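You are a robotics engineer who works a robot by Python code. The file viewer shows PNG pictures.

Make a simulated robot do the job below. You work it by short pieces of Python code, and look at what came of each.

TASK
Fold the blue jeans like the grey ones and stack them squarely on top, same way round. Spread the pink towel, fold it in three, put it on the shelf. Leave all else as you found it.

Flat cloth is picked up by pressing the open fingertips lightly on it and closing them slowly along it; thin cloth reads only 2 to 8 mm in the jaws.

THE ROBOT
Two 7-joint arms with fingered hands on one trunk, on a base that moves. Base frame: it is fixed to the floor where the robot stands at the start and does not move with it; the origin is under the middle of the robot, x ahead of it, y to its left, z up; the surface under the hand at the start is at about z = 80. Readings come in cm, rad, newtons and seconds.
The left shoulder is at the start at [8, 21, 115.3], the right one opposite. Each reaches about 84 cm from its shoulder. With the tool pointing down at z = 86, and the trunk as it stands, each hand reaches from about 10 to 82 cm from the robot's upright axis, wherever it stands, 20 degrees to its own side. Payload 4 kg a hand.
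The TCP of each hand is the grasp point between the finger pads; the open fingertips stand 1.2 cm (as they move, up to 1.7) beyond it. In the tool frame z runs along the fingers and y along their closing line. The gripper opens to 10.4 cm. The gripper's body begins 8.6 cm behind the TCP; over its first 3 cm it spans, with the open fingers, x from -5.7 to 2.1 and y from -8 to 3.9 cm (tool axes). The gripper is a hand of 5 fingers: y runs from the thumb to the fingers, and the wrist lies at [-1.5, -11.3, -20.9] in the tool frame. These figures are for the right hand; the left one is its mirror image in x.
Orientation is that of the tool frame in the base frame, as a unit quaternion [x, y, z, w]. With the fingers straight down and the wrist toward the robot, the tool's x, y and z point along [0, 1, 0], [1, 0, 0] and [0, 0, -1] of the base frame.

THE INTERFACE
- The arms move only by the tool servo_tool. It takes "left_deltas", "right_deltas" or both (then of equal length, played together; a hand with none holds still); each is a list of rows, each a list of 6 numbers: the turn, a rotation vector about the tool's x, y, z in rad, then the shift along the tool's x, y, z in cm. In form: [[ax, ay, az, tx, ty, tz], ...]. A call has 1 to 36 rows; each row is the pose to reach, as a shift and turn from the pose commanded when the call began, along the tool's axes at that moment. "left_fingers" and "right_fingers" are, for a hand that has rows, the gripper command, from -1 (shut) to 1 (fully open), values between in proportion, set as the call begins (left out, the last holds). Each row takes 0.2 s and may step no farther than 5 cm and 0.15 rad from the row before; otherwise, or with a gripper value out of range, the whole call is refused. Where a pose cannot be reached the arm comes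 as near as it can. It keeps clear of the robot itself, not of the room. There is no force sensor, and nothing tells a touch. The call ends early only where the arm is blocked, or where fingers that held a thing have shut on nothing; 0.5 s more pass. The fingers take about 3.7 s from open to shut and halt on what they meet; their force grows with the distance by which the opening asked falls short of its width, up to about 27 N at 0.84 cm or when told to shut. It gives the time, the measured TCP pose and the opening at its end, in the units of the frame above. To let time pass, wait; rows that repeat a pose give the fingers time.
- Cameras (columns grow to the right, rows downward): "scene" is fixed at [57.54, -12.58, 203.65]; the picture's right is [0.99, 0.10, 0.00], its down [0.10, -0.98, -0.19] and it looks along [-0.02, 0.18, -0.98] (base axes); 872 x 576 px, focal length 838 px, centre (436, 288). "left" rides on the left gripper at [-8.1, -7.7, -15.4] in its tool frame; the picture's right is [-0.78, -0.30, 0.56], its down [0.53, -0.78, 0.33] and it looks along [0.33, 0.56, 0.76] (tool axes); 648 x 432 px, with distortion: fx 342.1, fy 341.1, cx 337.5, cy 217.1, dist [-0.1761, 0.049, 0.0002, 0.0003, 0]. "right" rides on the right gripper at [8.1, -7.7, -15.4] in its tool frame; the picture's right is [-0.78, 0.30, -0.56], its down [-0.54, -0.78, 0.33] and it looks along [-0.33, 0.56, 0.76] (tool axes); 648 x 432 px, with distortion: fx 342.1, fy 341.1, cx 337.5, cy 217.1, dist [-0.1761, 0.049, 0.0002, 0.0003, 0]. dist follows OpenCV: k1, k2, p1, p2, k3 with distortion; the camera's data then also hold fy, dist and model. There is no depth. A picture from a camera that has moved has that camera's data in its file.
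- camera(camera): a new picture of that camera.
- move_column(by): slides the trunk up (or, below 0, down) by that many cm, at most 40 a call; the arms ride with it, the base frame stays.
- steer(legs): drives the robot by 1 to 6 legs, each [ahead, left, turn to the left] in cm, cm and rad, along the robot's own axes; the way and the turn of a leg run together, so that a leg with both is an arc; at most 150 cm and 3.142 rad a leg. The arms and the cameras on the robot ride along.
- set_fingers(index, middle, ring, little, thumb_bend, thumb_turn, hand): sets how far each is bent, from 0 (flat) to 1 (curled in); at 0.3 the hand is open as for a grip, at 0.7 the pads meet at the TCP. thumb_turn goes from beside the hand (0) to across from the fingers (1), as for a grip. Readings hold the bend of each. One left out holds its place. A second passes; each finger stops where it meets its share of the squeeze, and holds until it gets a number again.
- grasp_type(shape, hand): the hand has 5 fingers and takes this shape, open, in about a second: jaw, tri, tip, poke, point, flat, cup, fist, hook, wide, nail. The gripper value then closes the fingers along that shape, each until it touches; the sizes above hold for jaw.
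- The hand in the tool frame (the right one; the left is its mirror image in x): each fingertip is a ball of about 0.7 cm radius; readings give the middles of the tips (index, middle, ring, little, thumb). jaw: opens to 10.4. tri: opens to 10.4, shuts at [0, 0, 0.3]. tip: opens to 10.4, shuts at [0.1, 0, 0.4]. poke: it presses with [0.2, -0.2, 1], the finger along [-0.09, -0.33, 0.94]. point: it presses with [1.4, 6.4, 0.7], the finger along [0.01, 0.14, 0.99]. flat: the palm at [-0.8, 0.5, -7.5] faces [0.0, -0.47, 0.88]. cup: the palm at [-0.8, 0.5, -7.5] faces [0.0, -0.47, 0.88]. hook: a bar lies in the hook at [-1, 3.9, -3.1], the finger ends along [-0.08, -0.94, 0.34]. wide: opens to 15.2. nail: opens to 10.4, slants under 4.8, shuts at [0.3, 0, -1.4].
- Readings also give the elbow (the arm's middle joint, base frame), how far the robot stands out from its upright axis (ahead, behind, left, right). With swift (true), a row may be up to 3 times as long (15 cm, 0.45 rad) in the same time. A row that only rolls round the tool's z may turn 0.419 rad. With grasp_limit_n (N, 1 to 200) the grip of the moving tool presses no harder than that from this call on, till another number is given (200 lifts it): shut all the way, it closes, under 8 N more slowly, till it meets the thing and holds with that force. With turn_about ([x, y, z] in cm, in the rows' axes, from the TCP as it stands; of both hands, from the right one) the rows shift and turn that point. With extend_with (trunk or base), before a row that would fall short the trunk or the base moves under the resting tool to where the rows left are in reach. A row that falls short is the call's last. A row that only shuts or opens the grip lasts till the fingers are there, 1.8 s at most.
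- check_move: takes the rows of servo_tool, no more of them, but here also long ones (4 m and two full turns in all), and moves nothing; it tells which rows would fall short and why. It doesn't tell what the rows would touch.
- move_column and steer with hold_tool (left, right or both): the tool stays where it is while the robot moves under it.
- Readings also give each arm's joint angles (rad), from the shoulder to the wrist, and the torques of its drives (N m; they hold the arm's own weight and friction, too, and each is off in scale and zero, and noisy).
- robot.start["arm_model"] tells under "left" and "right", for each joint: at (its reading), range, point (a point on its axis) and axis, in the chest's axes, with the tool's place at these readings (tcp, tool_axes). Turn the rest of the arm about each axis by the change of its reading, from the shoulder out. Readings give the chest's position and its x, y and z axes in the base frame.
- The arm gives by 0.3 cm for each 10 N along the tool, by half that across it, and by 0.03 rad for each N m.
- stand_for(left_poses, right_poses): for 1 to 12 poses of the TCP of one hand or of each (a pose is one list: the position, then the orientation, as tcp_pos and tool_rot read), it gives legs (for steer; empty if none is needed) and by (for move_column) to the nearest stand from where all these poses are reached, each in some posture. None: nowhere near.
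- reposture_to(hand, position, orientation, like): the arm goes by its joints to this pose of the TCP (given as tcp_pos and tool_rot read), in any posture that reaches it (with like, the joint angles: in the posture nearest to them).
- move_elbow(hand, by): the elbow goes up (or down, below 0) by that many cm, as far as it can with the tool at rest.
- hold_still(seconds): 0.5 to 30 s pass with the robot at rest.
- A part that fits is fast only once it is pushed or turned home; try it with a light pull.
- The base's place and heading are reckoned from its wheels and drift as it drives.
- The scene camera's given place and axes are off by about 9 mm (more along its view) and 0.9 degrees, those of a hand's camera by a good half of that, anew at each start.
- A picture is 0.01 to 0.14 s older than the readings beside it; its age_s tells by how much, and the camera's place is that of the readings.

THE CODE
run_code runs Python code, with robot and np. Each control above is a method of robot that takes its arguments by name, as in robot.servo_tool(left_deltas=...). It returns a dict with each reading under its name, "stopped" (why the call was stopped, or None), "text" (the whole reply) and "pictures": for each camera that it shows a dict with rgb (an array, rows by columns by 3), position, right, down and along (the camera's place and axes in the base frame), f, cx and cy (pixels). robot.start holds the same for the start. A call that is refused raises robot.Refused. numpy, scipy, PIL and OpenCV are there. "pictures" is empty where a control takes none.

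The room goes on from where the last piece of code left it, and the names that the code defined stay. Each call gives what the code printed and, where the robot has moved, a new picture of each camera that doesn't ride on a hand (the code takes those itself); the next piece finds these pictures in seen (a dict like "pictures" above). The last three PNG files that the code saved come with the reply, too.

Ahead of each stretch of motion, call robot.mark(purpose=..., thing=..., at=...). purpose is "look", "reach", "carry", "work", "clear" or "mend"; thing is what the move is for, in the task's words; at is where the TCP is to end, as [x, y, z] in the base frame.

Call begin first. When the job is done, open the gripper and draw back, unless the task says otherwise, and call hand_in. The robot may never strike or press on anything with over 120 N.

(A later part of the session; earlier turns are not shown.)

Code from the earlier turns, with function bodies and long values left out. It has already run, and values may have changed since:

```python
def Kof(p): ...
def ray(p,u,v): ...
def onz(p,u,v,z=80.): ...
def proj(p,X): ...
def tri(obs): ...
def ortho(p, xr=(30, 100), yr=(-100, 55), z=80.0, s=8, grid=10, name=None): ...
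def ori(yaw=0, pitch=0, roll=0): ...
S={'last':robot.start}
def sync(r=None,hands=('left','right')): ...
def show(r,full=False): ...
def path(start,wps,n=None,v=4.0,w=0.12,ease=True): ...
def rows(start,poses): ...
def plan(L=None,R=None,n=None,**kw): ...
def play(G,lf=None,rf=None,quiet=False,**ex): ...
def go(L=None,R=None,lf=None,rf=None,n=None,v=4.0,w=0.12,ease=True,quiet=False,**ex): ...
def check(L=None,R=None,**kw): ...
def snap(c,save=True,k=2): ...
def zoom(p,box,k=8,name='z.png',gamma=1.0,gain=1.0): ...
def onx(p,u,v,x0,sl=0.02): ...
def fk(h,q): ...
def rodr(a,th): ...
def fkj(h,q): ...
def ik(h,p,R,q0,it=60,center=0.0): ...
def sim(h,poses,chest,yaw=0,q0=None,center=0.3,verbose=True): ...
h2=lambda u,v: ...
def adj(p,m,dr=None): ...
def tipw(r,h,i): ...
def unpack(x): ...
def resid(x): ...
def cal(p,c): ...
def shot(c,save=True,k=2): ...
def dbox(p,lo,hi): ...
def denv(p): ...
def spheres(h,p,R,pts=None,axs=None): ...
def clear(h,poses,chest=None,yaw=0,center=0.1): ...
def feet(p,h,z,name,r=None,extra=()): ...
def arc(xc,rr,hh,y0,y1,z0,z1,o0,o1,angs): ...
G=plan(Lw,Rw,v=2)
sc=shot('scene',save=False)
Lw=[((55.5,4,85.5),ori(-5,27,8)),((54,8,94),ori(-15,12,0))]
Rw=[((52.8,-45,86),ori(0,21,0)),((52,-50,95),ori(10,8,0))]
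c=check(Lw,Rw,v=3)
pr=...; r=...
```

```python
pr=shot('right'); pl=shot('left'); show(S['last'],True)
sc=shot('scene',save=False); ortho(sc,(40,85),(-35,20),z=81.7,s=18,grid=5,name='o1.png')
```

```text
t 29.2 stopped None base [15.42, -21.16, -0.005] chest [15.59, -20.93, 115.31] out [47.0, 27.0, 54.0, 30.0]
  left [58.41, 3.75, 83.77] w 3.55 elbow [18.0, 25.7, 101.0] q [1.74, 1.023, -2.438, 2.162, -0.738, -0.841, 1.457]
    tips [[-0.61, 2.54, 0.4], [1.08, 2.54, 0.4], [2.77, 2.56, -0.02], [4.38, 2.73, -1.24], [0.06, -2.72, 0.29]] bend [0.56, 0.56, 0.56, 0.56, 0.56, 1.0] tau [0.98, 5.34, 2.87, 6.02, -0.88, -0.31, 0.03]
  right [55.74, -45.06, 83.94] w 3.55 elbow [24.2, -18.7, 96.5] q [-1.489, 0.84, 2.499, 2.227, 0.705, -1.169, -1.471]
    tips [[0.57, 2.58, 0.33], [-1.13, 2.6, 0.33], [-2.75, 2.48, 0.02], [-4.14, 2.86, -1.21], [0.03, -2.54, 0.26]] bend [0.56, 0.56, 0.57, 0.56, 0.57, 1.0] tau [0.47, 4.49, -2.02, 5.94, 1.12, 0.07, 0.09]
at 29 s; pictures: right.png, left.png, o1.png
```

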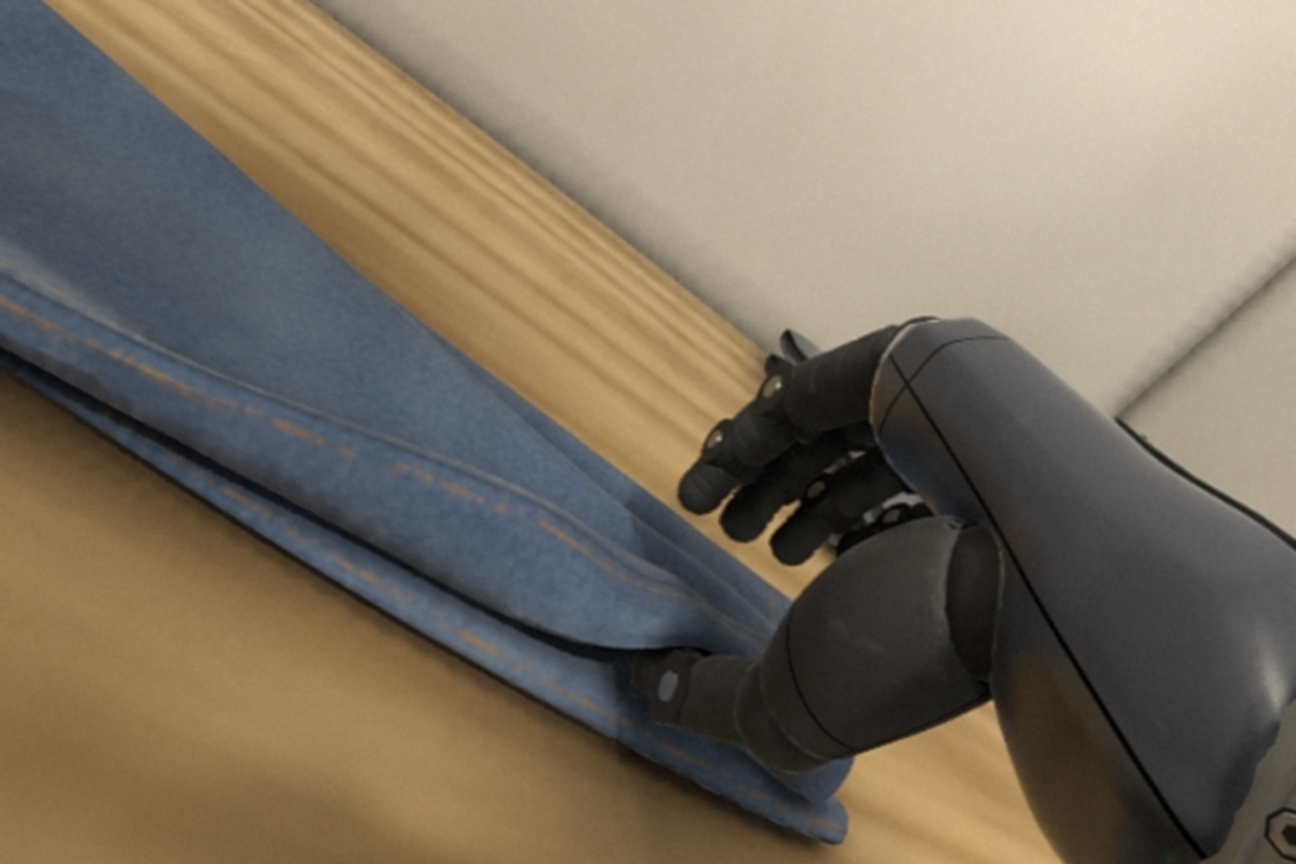

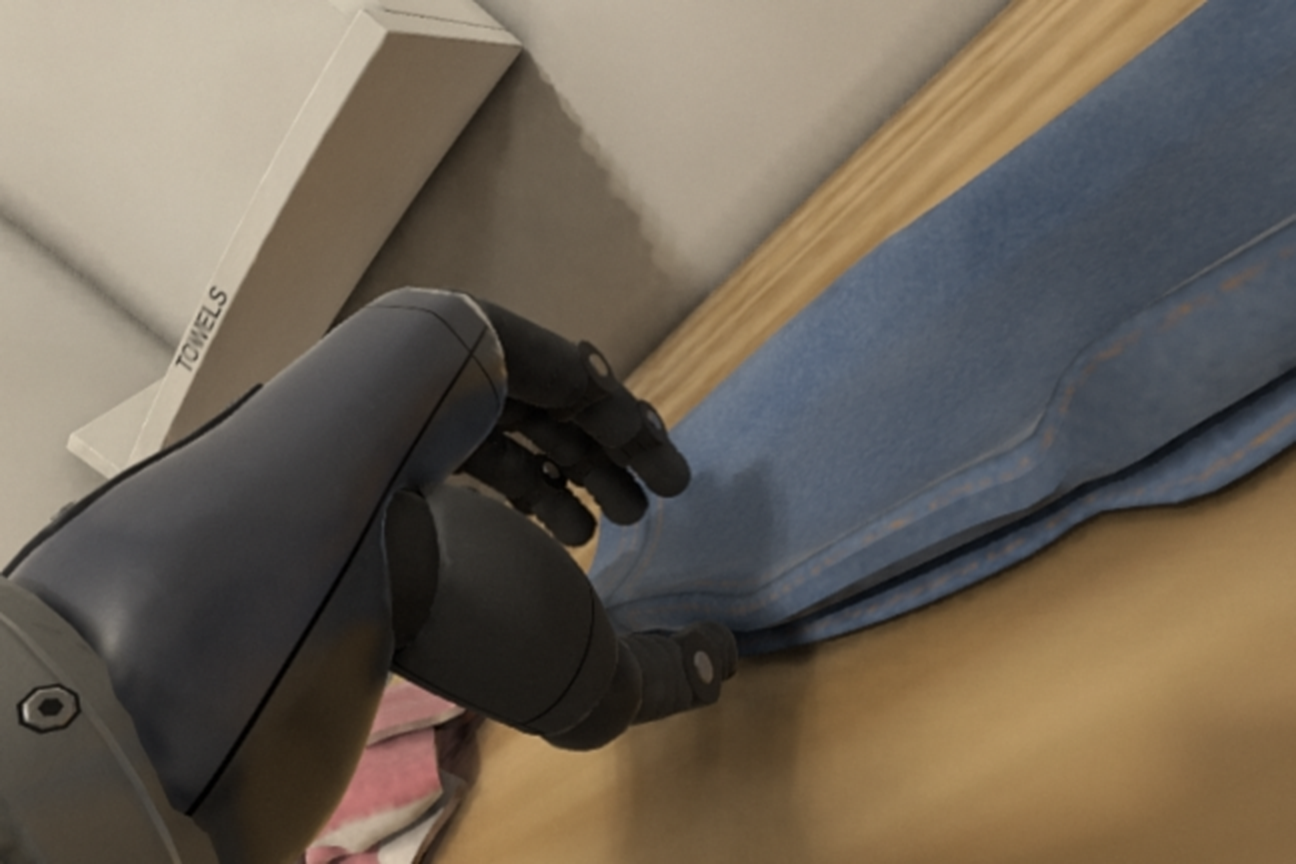

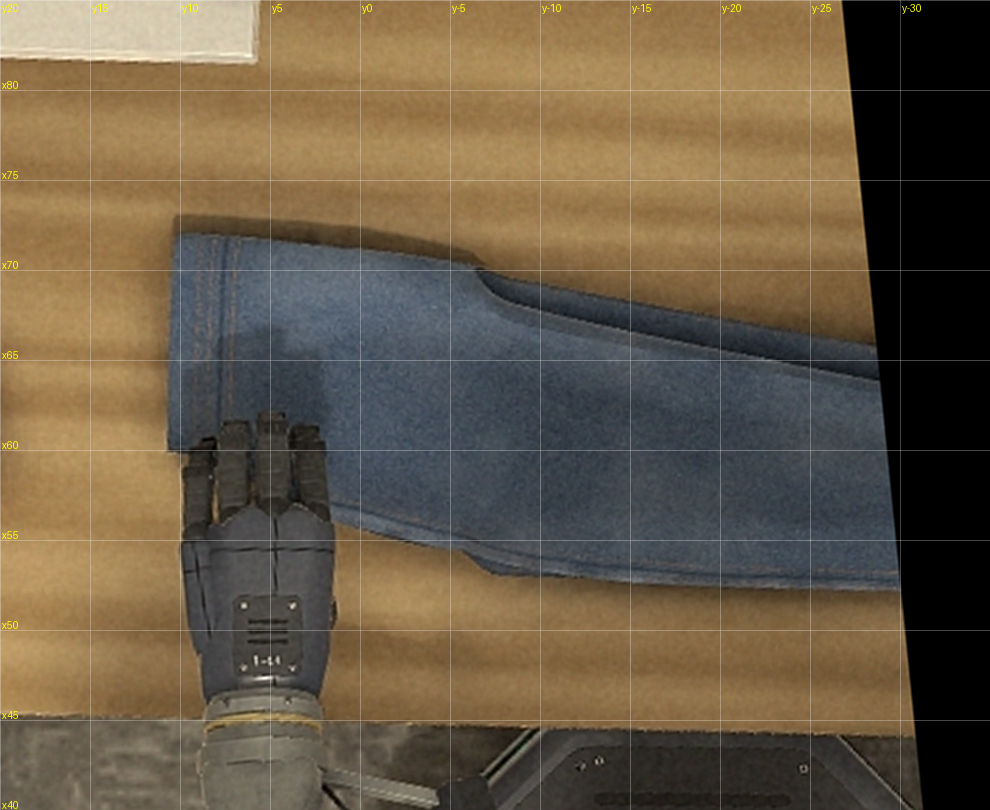

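```python
Rw=[((52.8,-45,86),ori(0,21,0)),((53,-50,95),ori(25,5,0)),((56,-55,94),ori(65,5,0)),((57,-53,87),ori(88,12,0))]
Rf=[((57,-52,82),ori(88,12,0)),((57.3,-38,94),ori(88,-20,0)),((57.7,-24,85),ori(88,-50,0))]
Lw=[((55.5,4,85.5),ori(-5,27,8)),((57,11,93),ori(-35,8,0)),((64,12,93),ori(-80,5,0))]
Lf=[((65.5,9,82.5),ori(-91,15,0)),((65,-12,99),ori(-91,-20,0)),((64.5,-33,87),ori(-91,-50,0))]
check(Lw,Rw+Rf,v=4); check(Lw+Lf,None,v=4)
for ch in ([15.6,-21,115.3],[9,-21,115.3],[15.6,-21,125]):
    print(ch); sim('right',Rw+Rf,np.array(ch),center=0.1); sim('left',Lw+Lf,np.array(ch),center=0.1)
```

```text
30 rows: left hand would fall short: row 10 (row 10: the arm would meet the robot's body; short by 1.1 cm and 0.052 rad; another posture of the arm reaches the last pose; with extend_with the robot looks for a place from which the rows are in reach)
left fingertips at the last pose, as now bent (base frame): [[63.7, 9.4, 92.9], [65.4, 9.7, 92.9], [67.1, 9.9, 93.3], [68.5, 10.2, 94.5], [63.4, 14.6, 92.5]]
right fingertips at the last pose, as now bent (base frame): [[57.0, -22.6, 82.8], [58.7, -22.7, 82.8], [60.4, -22.5, 83.1], [61.8, -21.4, 83.7], [57.5, -25.9, 86.9]]
40 rows: left hand would fall short: row 6 (row 6: the arm would meet the robot's body; short by 0.7 cm and 0.035 rad; another posture of the arm reaches the last pose; with extend_with the robot looks for a place from which the rows are in reach)
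left fingertips at the last pose, as now bent (base frame): [[63.7, -34.3, 84.9], [65.4, -34.3, 84.9], [67.1, -34.7, 85.1], [68.6, -35.7, 85.8], [64.4, -31.0, 89.0]]
[15.6, -21, 115.3]
   right [ 52.8 -45.   86. ] err 0.0 marg 0.18 q [-1.23  1.03  2.35  2.39  0.35 -1.4  -1.51] elb [ 31. -17. 101.] wr [ 34.7 -46.5 101.5]
   right [ 53 -50  95] err 0.0 marg 0.19 q [-0.41  1.75  1.69  2.2  -1.06 -1.82 -2.19] elb [ 50. -29. 121.] wr [ 41.7 -56.9 114.9]
   right [ 56 -55  94] err 0.0 marg 0.15 q [-0.02  1.87  1.93  1.63 -1.52 -1.86 -2.65] elb [ 52. -40. 125.] wr [ 51.8 -67.5 113.9]
   right [ 57 -53  87] err 0.0 marg 0.12 q [ 0.08  1.7   2.14  1.33 -1.62 -1.89 -2.87] elb [ 53. -43. 120.] wr [ 58.  -68.5 105.1]
   right [ 57 -52  82] err 0.0 marg 0.12 q [ 0.05  1.54  2.12  1.29 -1.48 -1.87 -2.88] elb [ 53. -42. 116.] wr [ 58.  -67.5 100.1]
   right [ 57.3 -38.   94. ] err 0.0 marg 0.35 q [-0.89  1.77  1.66  1.75 -1.55 -1.66 -2.38] elb [ 40. -18. 122.] wr [ 58.7 -41.6 117.5]
   right [ 57.7 -24.   85. ] err 0.0 marg 0.53 q [-1.29  1.38  1.62  1.28 -1.63 -1.48 -1.52] elb [ 30. -13. 110.] wr [ 59.5 -15.3 107.1]
   left [55.5  4.  85.5] err 0.0 marg 0.12 q [ 1.54  1.32 -2.44  2.29 -0.54 -0.98  1.64] elb [ 23.  29. 109.] wr [35.9  4.3 99. ]
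   left [57 11 93] err 0.0 marg 0.17 q [ 1.56  1.99 -2.04  1.93 -0.44  0.4   2.03] elb [ 22.  27. 128.] wr [ 46.3  20.3 112.1]
   left [64 12 93] err 0.0 marg 0.60 q [ 1.16  1.57 -1.67  1.2  -0.8   1.37  1.67] elb [ 33.  28. 116.] wr [ 63.2  25.2 112.9]
   left [65.5  9.  82.5] err 0.0 marg 0.50 q [ 0.97  1.27 -1.63  0.84 -0.86  1.51  1.31] elb [ 38.  25. 107.] wr [67.3 25.3 99.8]
   left [ 65 -12  99] err 0.0 marg 0.40 q [ 0.49  1.76 -1.56  1.34 -1.19  1.41  2.4 ] elb [ 48.  15. 121.] wr [ 66.6  -8.5 122.5]
   left [ 64.5 -33.   87. ] err 0.0 marg 0.04 q [-0.74  1.47 -1.69  0.08 -1.62  1.63  2.37] elb [ 47. -19. 113.] wr [ 65.8 -41.8 109.1]
[9, -21, 115.3]
   right [ 52.8 -45.   86. ] err 0.0 marg 0.35 q [-1.24  0.86  2.05  2.22  0.18 -1.25 -1.21] elb [ 23. -19.  96.] wr [ 34.7 -46.5 101.5]
   right [ 53 -50  95] err 0.0 marg 0.11 q [-0.47  1.46  1.52  2.   -0.78 -1.9  -1.81] elb [ 42. -27. 112.] wr [ 41.7 -56.9 114.9]
   right [ 56 -55  94] err 0.0 marg 0.14 q [-0.03  1.78  1.89  1.4  -1.37 -1.87 -2.42] elb [ 46. -39. 122.] wr [ 51.8 -67.5 113.9]
   right [ 57 -53  87] err 0.0 marg 0.08 q [ 0.1   1.6   2.05  1.05 -1.44 -1.93 -2.62] elb [ 47. -43. 117.] wr [ 58.  -68.5 105.1]
   right [ 57 -52  82] err 0.0 marg 0.11 q [ 0.08  1.46  2.    1.   -1.3  -1.9  -2.63] elb [ 47. -43. 113.] wr [ 58.  -67.5 100.1]
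   right [ 57.3 -38.   94. ] err 0.0 marg 0.33 q [-0.74  1.73  1.67  1.46 -1.51 -1.68 -2.24] elb [ 37. -21. 120.] wr [ 58.7 -41.6 117.5]
   right [ 57.7 -24.   85. ] err 0.0 marg 0.49 q [-1.05  1.37  1.54  0.97 -1.61 -1.52 -1.44] elb [ 30. -16. 109.] wr [ 59.5 -15.3 107.1]
   left [55.5  4.  85.5] err 0.0 marg 0.40 q [ 1.47  1.16 -2.17  2.13 -0.28 -0.88  1.36] elb [ 18.  28. 105.] wr [35.8  4.3 99. ]
   left [57 11 93] err 0.0 marg 0.15 q [ 1.3   2.01 -2.14  1.72 -0.25  0.41  1.96] elb [ 22.  26. 129.] wr [ 46.3  20.3 112.1]
   left [64 12 93] err 0.0 marg 0.57 q [ 0.92  1.57 -1.68  0.85 -0.76  1.44  1.59] elb [ 33.  25. 115.] wr [ 63.2  25.2 112.9]
   left [65.5  9.  82.5] err 0.0 marg 0.27 q [ 0.62  1.29 -1.54  0.3  -0.84  1.66  1.17] elb [ 39.  18. 107.] wr [67.3 25.3 99.8]
   left [ 65 -12  99] err 0.0 marg 0.43 q [ 0.33  1.73 -1.57  0.98 -1.2   1.48  2.21] elb [ 44.  11. 120.] wr [ 66.6  -8.5 122.5]
   left [ 64.5 -33.   87. ] err 39.0 marg 0.00 q [-1.02  1.42 -1.72  0.03 -1.57  1.62  1.92] elb [ 34. -24. 111.] wr [ 47.  -51.1 106.1]
[15.6, -21, 125]
   right [ 52.8 -45.   86. ] err 1.3 marg 0.00 q [-1.22  0.96  2.57  2.1   0.59 -1.27 -1.77] elb [ 31. -18. 109.] wr [ 35.1 -46.5 101.7]
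   right [ 53 -50  95] err 0.0 marg 0.12 q [-0.33  0.2   1.09  2.13  0.53 -1.89 -0.96] elb [ 28. -39.  95.] wr [ 41.7 -56.9 114.8]
   right [ 56 -55  94] err 0.0 marg 0.05 q [ 1.11  0.56 -0.53  1.56  1.11 -1.96 -1.29] elb [ 29. -55.  99.] wr [ 51.8 -67.5 113.8]
   right [ 57 -53  87] err 0.0 marg 0.28 q [ 1.24  0.81 -1.15  1.17  1.56 -1.72 -1.71] elb [ 29. -63. 104.] wr [ 58.  -68.5 105.1]
   right [ 57 -52  82] err 0.0 marg 0.43 q [ 1.24  0.81 -1.33  1.07  1.64 -1.58 -1.81] elb [ 28. -63. 104.] wr [ 58.  -67.5 100.1]
   right [ 57.3 -38.   94. ] err 0.0 marg 0.59 q [ 0.87  1.22 -1.55  1.72  1.42 -1.42 -0.71] elb [ 40. -65. 115.] wr [ 58.7 -41.6 117.5]
   right [ 57.7 -24.   85. ] err 0.0 marg 0.49 q [-0.03  1.2  -1.71  1.14  1.22 -1.52 -0.3 ] elb [ 52. -43. 115.] wr [ 59.5 -15.3 107.1]
   left [55.5  4.  85.5] err 2.9 marg 0.00 q [ 1.61  1.08 -2.57  1.99 -0.85 -0.88  1.75] elb [ 21.  27. 112.] wr [36.6  4.6 99.4]
   left [57 11 93] err 0.0 marg 0.32 q [ 1.47  1.73 -2.25  1.83 -0.5   0.24  1.87] elb [ 25.  29. 131.] wr [ 46.3  20.3 112.1]
   left [64 12 93] err 0.0 marg 0.73 q [ 1.13  1.39 -1.76  1.12 -0.89  1.27  1.54] elb [ 34.  27. 120.] wr [ 63.2  25.2 112.9]
   left [65.5  9.  82.5] err 0.0 marg 0.50 q [ 0.83  1.09 -1.59  0.54 -0.94  1.5   1.1 ] elb [ 40.  21. 111.] wr [67.3 25.3 99.8]
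   left [ 65 -12  99] err 0.0 marg 0.59 q [ 0.49  1.57 -1.66  1.36 -1.35  1.26  2.39] elb [ 49.  16. 125.] wr [ 66.6  -8.5 122.5]
   left [ 64.5 -33.   87. ] err 9.8 marg 0.00 q [-0.84  1.3  -1.66  0.03 -1.63  1.46  2.29] elb [ 44. -20. 117.] wr [ 61.1 -43.8 109. ]
at 29 s; pictures: scene
```

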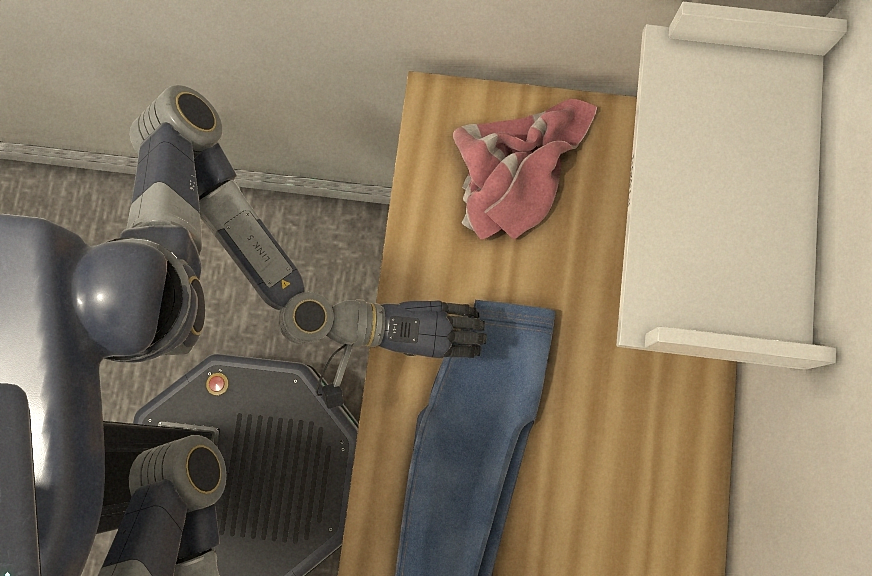

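```python
Rw=[((52.8,-45,85.5),ori(0,21,0)),((53,-50,93),ori(25,5,0)),((56,-56,94),ori(65,5,0)),((57,-56,92),ori(88,8,0))]
for Lw in ([((55.8,4.2,85),ori(-5,27,8)),((58,11,88),ori(-20,12,0)),((62,13,91),ori(-50,5,0)),((65,12,91),ori(-85,8,0))],
           [((55.8,4.2,85),ori(-5,27,8)),((59,10,89),ori(-5,10,0)),((66,11,92),ori(-35,5,0)),((66,12,91),ori(-85,8,0))],
           [((55.8,4.2,85),ori(-5,27,8)),((59,8,90),ori(0,10,0)),((65,10,93),ori(0,5,0))]):
    check(Lw,Rw,v=4)
    check(Lw+[((65.5,9,82.5),ori(-88,15,0)),((65,-12,98),ori(-88,-20,0)),((64.5,-32.5,87),ori(-85,-42,0))],None,v=4)
```

```text
15 rows: left hand would fall short: row 5 (row 5: the arm would meet the robot's body; short by 0.8 cm and 0.052 rad; another posture of the arm reaches the last pose; with extend_with the robot looks for a place from which the rows are in reach)
left fingertips at the last pose, as now bent (base frame): [[64.5, 9.4, 91.0], [66.2, 9.6, 91.0], [67.9, 9.7, 91.4], [69.4, 9.9, 92.6], [64.6, 14.6, 90.4]]
right fingertips at the last pose, as now bent (base frame): [[56.3, -53.4, 92.0], [58.0, -53.4, 92.0], [59.7, -53.6, 92.4], [61.1, -53.6, 93.6], [56.8, -58.5, 91.4]]
36 rows: left hand would fall short: row 7 (row 7: the arm would meet the robot's body; short by 0.9 cm and 0.07 rad; another posture of the arm reaches the last pose; with extend_with the robot looks for a place from which the rows are in reach)
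left fingertips at the last pose, as now bent (base frame): [[63.9, -34.1, 85.1], [65.6, -34.0, 85.1], [67.3, -34.2, 85.4], [68.9, -34.9, 86.2], [64.1, -30.3, 88.7]]
16 rows: left hand would fall short: row 5 (row 5: the arm would meet the robot's body; short by 1.6 cm and 0.087 rad; another posture of the arm reaches the last pose; with extend_with the robot looks for a place from which the rows are in reach)
left fingertips at the last pose, as now bent (base frame): [[65.5, 9.4, 91.0], [67.2, 9.6, 91.0], [68.9, 9.7, 91.4], [70.3, 9.9, 92.6], [65.6, 14.6, 90.4]]
right fingertips at the last pose, as now bent (base frame): [[56.3, -53.4, 92.0], [58.0, -53.4, 92.0], [59.7, -53.6, 92.4], [61.1, -53.6, 93.6], [56.8, -58.5, 91.4]]
37 rows: left hand would fall short: row 6 (row 6: the arm would meet the robot's body; short by 0.7 cm and 0.035 rad; another posture of the arm reaches the last pose; with extend_with the robot looks for a place from which the rows are in reach)
left fingertips at the last pose, as now bent (base frame): [[63.9, -34.1, 85.1], [65.6, -34.0, 85.1], [67.3, -34.2, 85.4], [68.9, -34.9, 86.2], [64.1, -30.3, 88.7]]
15 rows: every row is in reach
left fingertips at the last pose, as now bent (base frame): [[67.4, 9.4, 92.9], [67.4, 11.1, 92.9], [67.4, 12.8, 93.3], [67.4, 14.3, 94.5], [62.2, 10.0, 92.5]]
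right fingertips at the last pose, as now bent (base frame): [[56.3, -53.4, 92.0], [58.0, -53.4, 92.0], [59.7, -53.6, 92.4], [61.1, -53.6, 93.6], [56.8, -58.5, 91.4]]
38 rows: every row is in reach
left fingertips at the last pose, as now bent (base frame): [[63.9, -34.1, 85.1], [65.6, -34.0, 85.1], [67.3, -34.2, 85.4], [68.9, -34.9, 86.2], [64.1, -30.3, 88.7]]
at 29 s; pictures: scene
```

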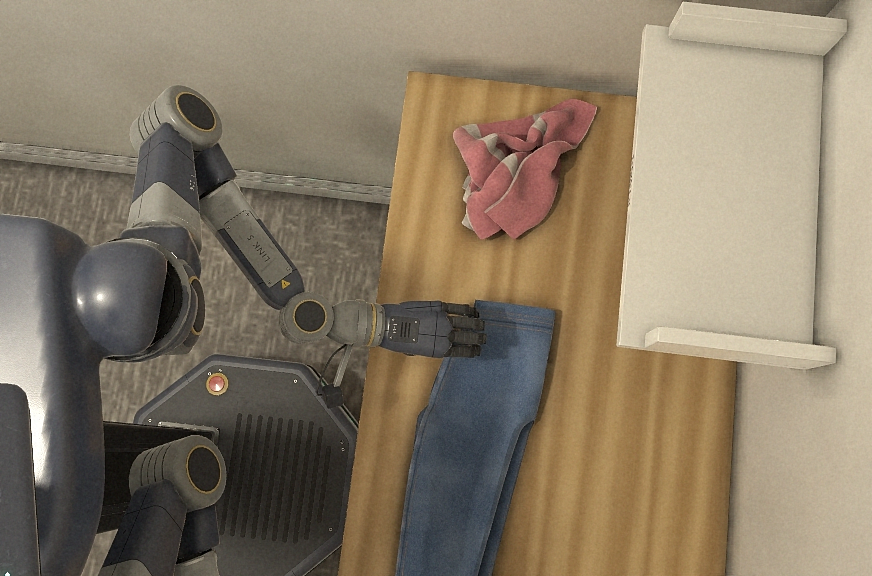

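```python
Lw=[((55.6,4.2,84.8),ori(-5,27,8)),((58,8,90),ori(0,10,0)),((65,10,93),ori(-5,5,0)),((65.5,13,92),ori(-88,8,0))]
Rw=[((52.4,-45,85),ori(0,21,0)),((52.5,-50,93),ori(25,5,0)),((56,-56,94),ori(65,5,0)),((57,-56,92),ori(88,8,0))]
c=check(Lw,Rw,v=3.5); G=plan(Lw,Rw,v=3.5); clear('left',G['left']); clear('right',G['right'])
if 'every row' in c['text']:
    robot.mark(purpose='reach',thing='blue jeans',at=[57,-52,82])
    r=play(G,lf=0.1,rf=0.1); pr=shot('right'); pl=shot('left')
    ortho(pr,(42,80),(-62,-10),z=81.7,s=20,grid=5,name='o2.png')
```

```text
20 rows: left hand would fall short: row 6 (row 6: the arm would meet the robot's body; short by 0.9 cm and 0.017 rad; another posture of the arm reaches the last pose; with extend_with the robot looks for a place from which the rows are in reach)
left fingertips at the last pose, as now bent (base frame): [[64.8, 10.4, 92.0], [66.5, 10.5, 92.0], [68.2, 10.5, 92.4], [69.7, 10.6, 93.6], [65.3, 15.6, 91.4]]
right fingertips at the last pose, as now bent (base frame): [[56.3, -53.4, 92.0], [58.0, -53.4, 92.0], [59.7, -53.6, 92.4], [61.1, -53.6, 93.6], [56.8, -58.5, 91.4]]
left ik err 0.0 marg 0.08 {'shelf': (5.5, 'wrist', 19), 'table': (4.8, 'thumb', 0)}
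right ik err 0.1 marg 0.00 {'table': (5.0, 'thumb', 0)}
at 29 s; pictures: scene
```

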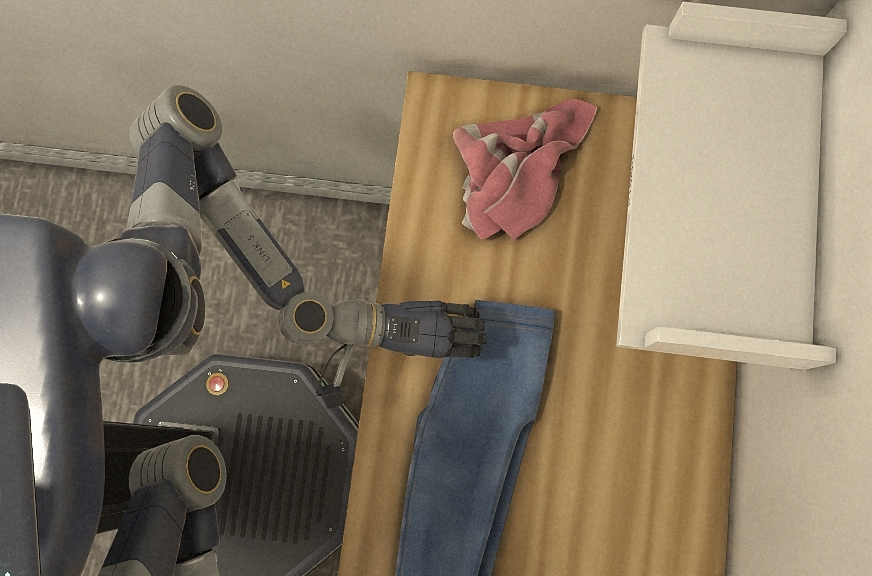

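```python
Lw=[((55.8,4.2,85),ori(-5,27,8)),((59,7,90),ori(5,10,0)),((65,10,93),ori(0,5,0))]
c=check(Lw,Rw,v=3.5); G=plan(Lw,Rw,v=3.5)
if 'every row' in c['text']:
    robot.mark(purpose='reach',thing='blue jeans',at=[57,-52,82])
    r=play(G); pr=shot('right'); pl=shot('left')
    ortho(pr,(42,80),(-62,-10),z=81.7,s=20,grid=5,name='o2.png')
```

```text
15 rows: every row is in reach
left fingertips at the last pose, as now bent (base frame): [[67.4, 9.4, 92.9], [67.4, 11.1, 92.9], [67.4, 12.8, 93.3], [67.4, 14.3, 94.5], [62.2, 10.0, 92.5]]
right fingertips at the last pose, as now bent (base frame): [[56.3, -53.4, 92.0], [58.0, -53.4, 92.0], [59.7, -53.6, 92.4], [61.1, -53.6, 93.6], [56.8, -58.5, 91.4]]
t 33.9 stopped None base [15.42, -21.16, -0.005] chest [15.74, -20.99, 115.46] out [55.0, 27.0, 57.0, 54.0]
  left [64.87, 9.97, 93.09] w 3.55 elbow [28.7, 28.7, 122.3] q [1.337, 1.785, -1.817, 1.951, 1.093, -0.707, 0.923]
  right [56.85, -56.06, 92.06] w 3.55 elbow [52.5, -42.8, 122.6] q [0.08, 1.78, 2.007, 1.342, -1.676, -1.962, -2.854]
  err left [-0.13 -0.03  0.09] 0.004
  err right [-0.15 -0.06  0.06] 0.004
at 34 s; pictures: scene, right.png, left.png, o2.png
```

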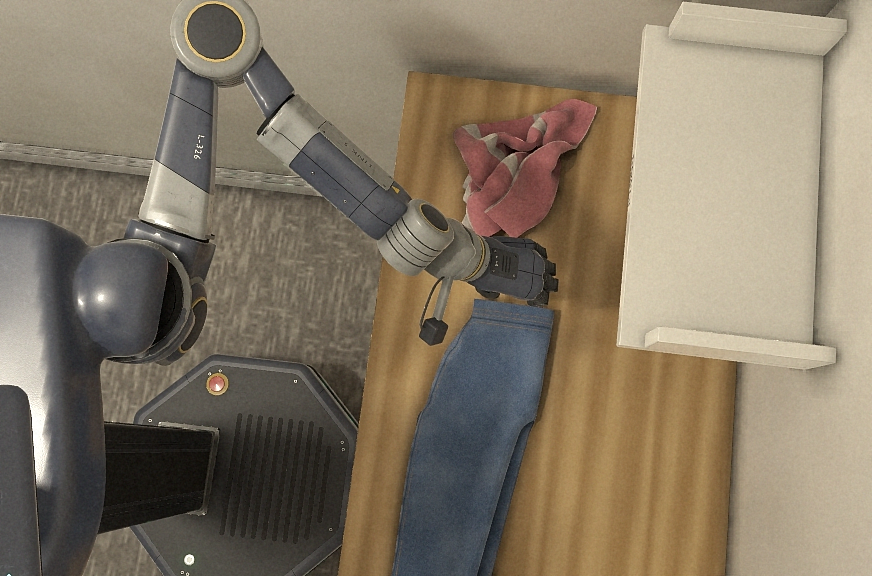

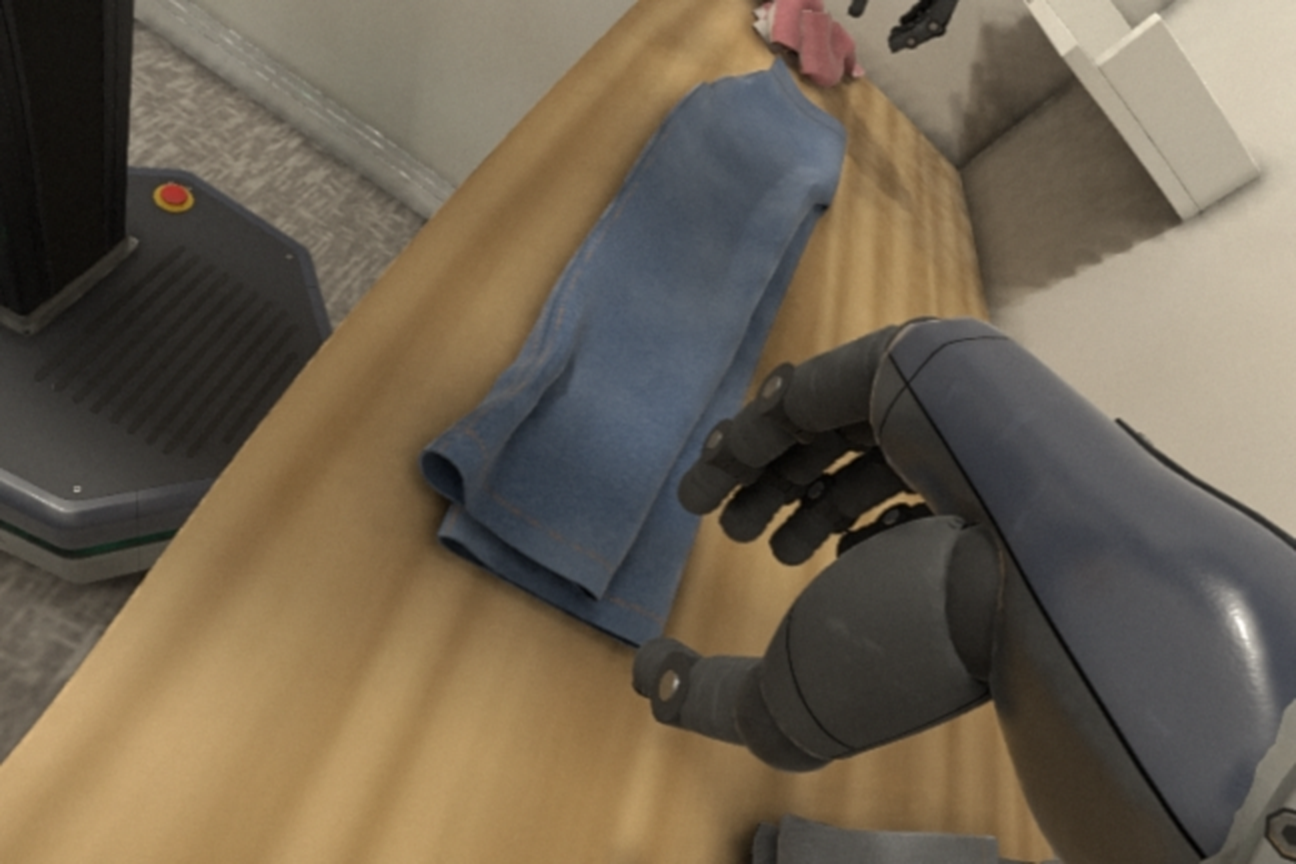

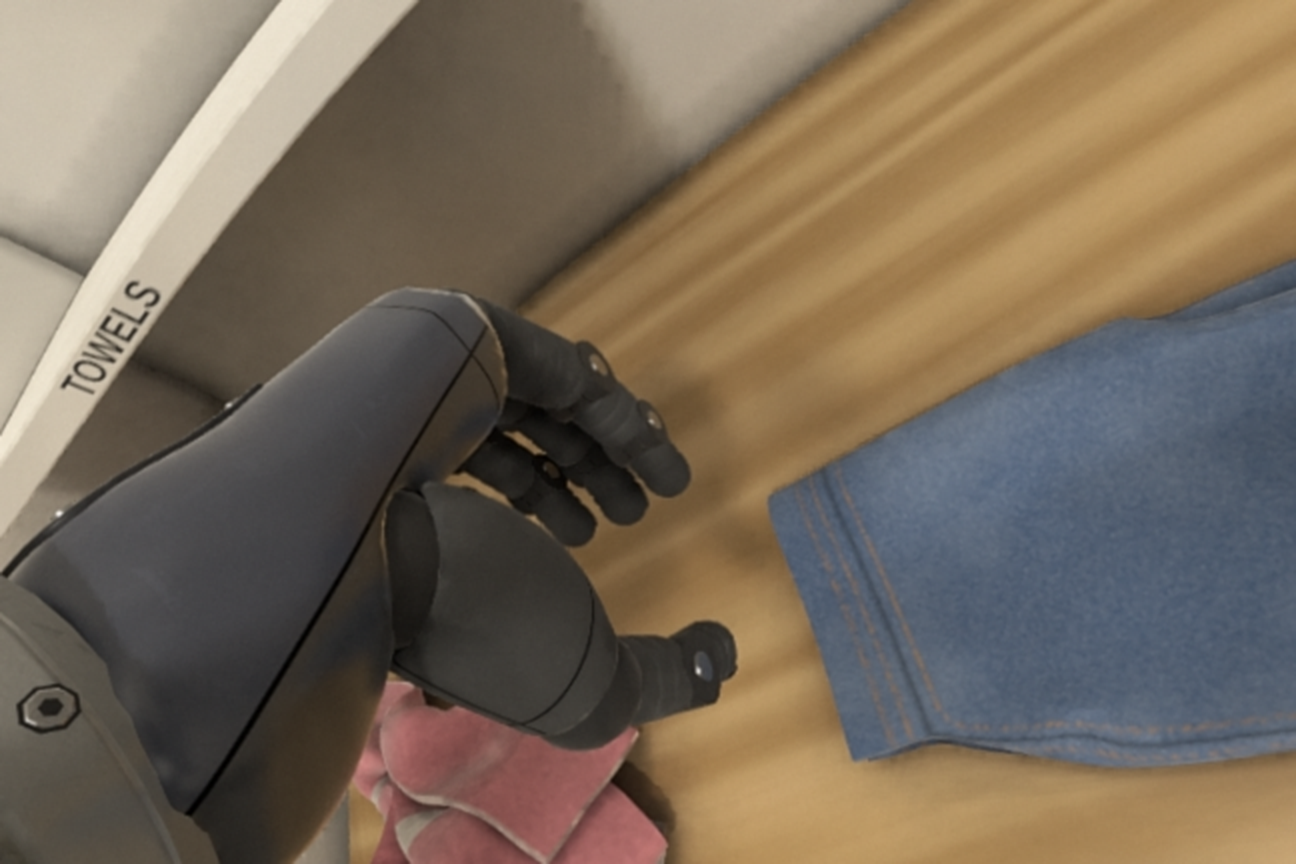

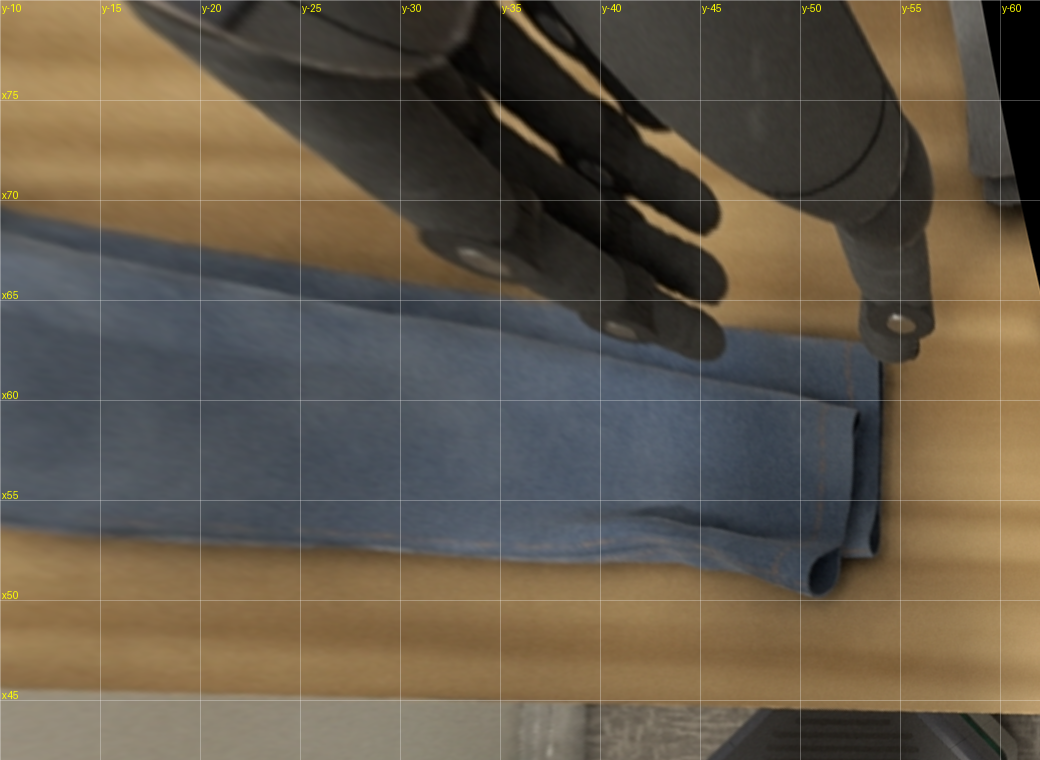

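```python
PRa=pr
Rw=[((58,-53.5,85.5),ori(88,8,0))]
r=go(None,Rw,rf=-0.1,v=2.5); pr=shot('right'); show(r,True)
zoom(PRa,(195,190,355,335),7,'z.png',gamma=0.65,gain=1.3)
zoom(pr,(170,170,400,380),5,'z2.png',gamma=0.65,gain=1.3)
```

```text
t 35.0 stopped None base [15.42, -21.16, -0.005] chest [15.75, -20.99, 115.42] out [55.0, 27.0, 57.0, 52.0]
  left [64.85, 10.01, 93.1] w 3.55 elbow [28.6, 28.7, 122.3] q [1.339, 1.785, -1.817, 1.953, 1.094, -0.707, 0.923]
  right [57.87, -53.62, 85.52] w 4.43 elbow [53.0, -42.7, 120.4] q [0.07, 1.7, 2.159, 1.321, -1.637, -1.794, -2.848]
  err right [-0.13 -0.12  0.02] 0.005
t 35.0 stopped None base [15.42, -21.16, -0.005] chest [15.75, -20.99, 115.42] out [55.0, 27.0, 57.0, 52.0]
  left [64.85, 10.01, 93.1] w 3.55 elbow [28.6, 28.7, 122.3] q [1.339, 1.785, -1.817, 1.953, 1.094, -0.707, 0.923]
    tips [[-0.61, 2.54, 0.4], [1.08, 2.54, 0.4], [2.77, 2.56, -0.02], [4.38, 2.73, -1.24], [0.06, -2.72, 0.29]] bend [0.56, 0.56, 0.56, 0.56, 0.56, 1.0] tau [1.01, 9.79, 4.59, -0.16, -0.45, 0.34, 0.02]
  right [57.87, -53.62, 85.52] w 4.43 elbow [53.0, -42.7, 120.4] q [0.07, 1.7, 2.159, 1.321, -1.637, -1.794, -2.848]
    tips [[0.57, 3.02, 0.37], [-1.1, 3.17, 0.36], [-2.76, 3.17, 0.06], [-4.25, 3.27, -1.29], [-0.03, -3.09, 0.34]] bend [0.52, 0.52, 0.52, 0.52, 0.53, 1.0] tau [0.13, 13.54, -2.99, -0.59, 0.29, -1.02, -0.03]
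at 35 s; pictures: scene, right.png, z.png, z2.png
```

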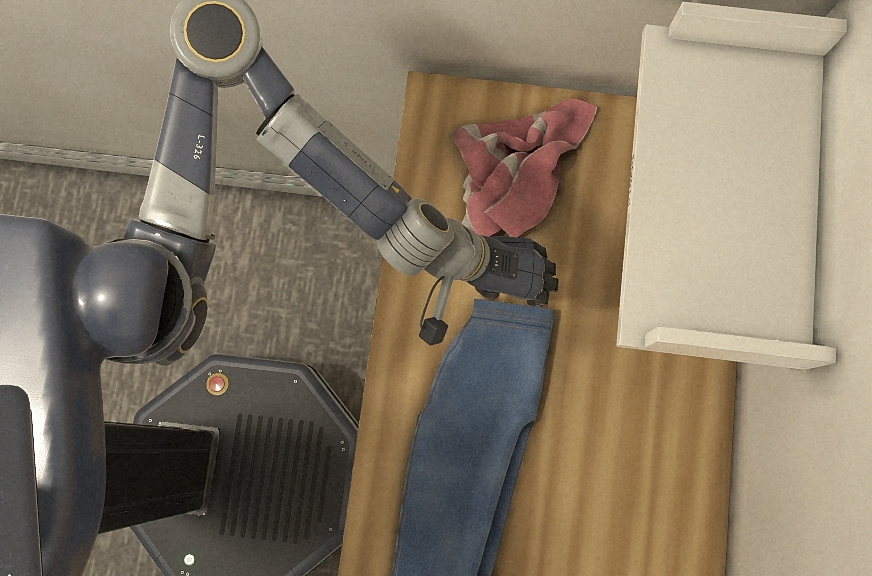

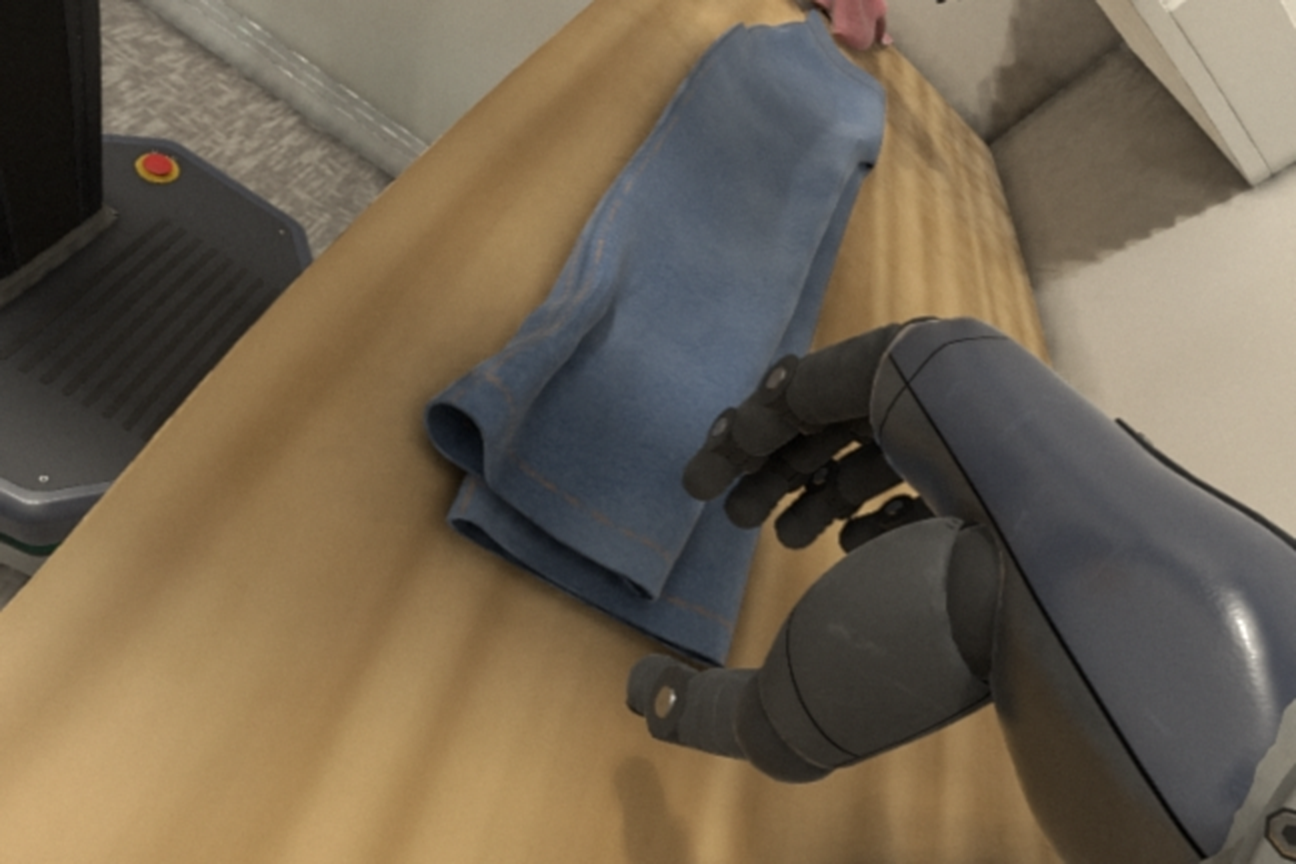

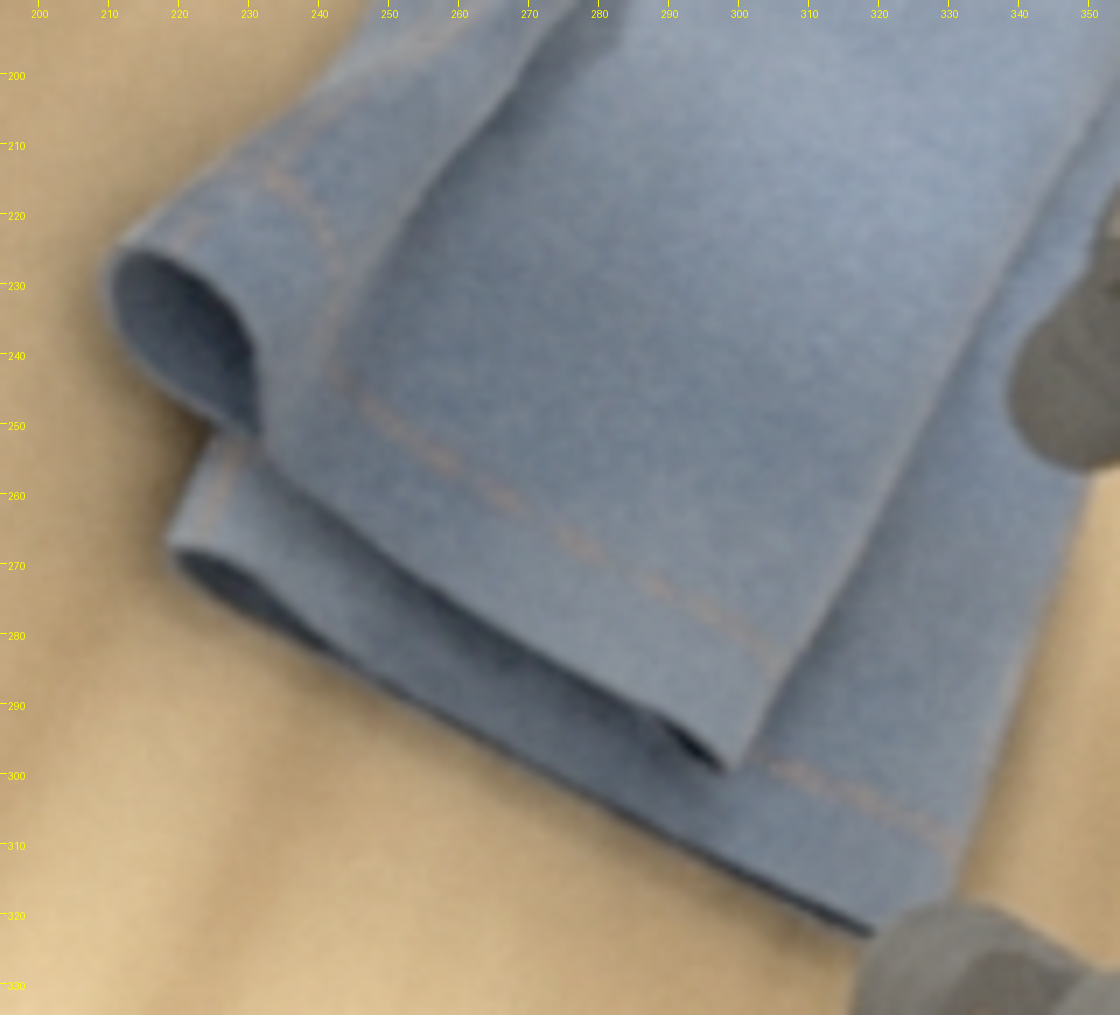

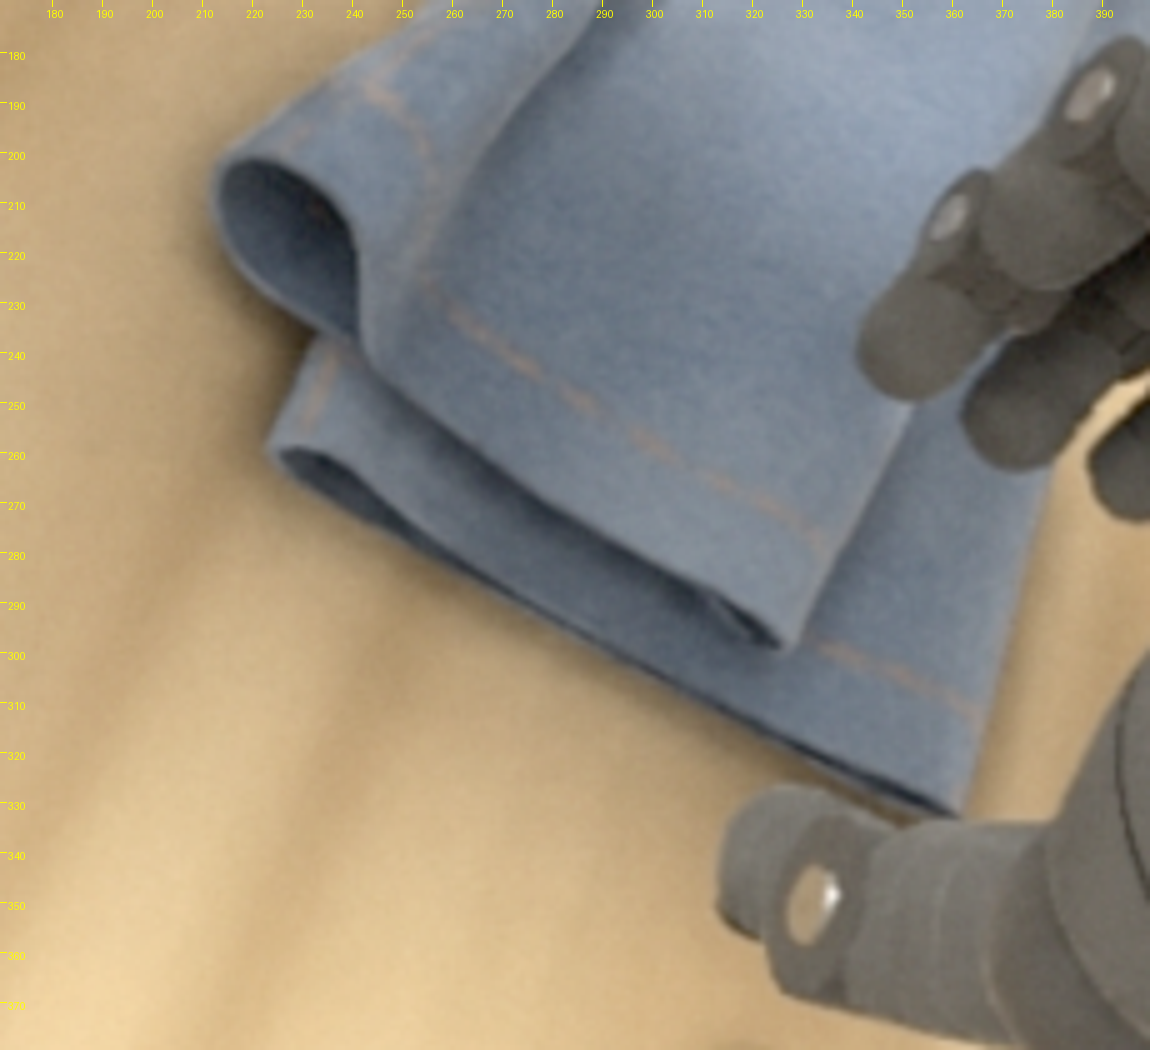

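```python
PRb=pr
print('top inner',tri([(PRa,299,299),(PRb,327,299)]))
print('low outer',tri([(PRa,218.5,267.5),(PRb,223.5,259)]))
print('low inner stitch',tri([(PRa,331,310),(PRb,365,313)]))
print('top inner stitch',tri([(PRa,307,284),(PRb,334,280)]))
print('loop top',tri([(PRa,215,225),(PRb,221,201)]))
print('loop base',tri([(PRa,232,252),(PRb,241,237)]))
for z in (80.6,81,81.4): print(z,onz(PRb,362,332,z).round(1),onz(PRb,300,303,z).round(1),onz(PRb,290,279,z).round(1))
```

```text
top inner (array([ 59.57, -52.72,  81.53]), [0.01, 0.01])
low outer (array([ 52.59, -52.57,  79.46]), [0.02, 0.02])
low inner stitch (array([ 63.16, -52.05,  81.12]), [0.01, 0.01])
top inner stitch (array([ 60.54, -50.26,  80.18]), [0.01, 0.01])
loop top (array([ 50.38, -51.37,  83.18]), [0.05, 0.05])
loop base (array([ 52.54, -52.21,  82.28]), [0.02, 0.02])
80.6 [ 63.6 -53.3  80.6] [ 58.2 -53.4  80.6] [ 57.  -52.2  80.6]
81 [ 63.3 -53.5  81. ] [ 58.  -53.6  81. ] [ 56.8 -52.4  81. ]
81.4 [ 63.  -53.7  81.4] [ 57.8 -53.8  81.4] [ 56.7 -52.6  81.4]
at 35 s; pictures: none, as the robot has not moved
```

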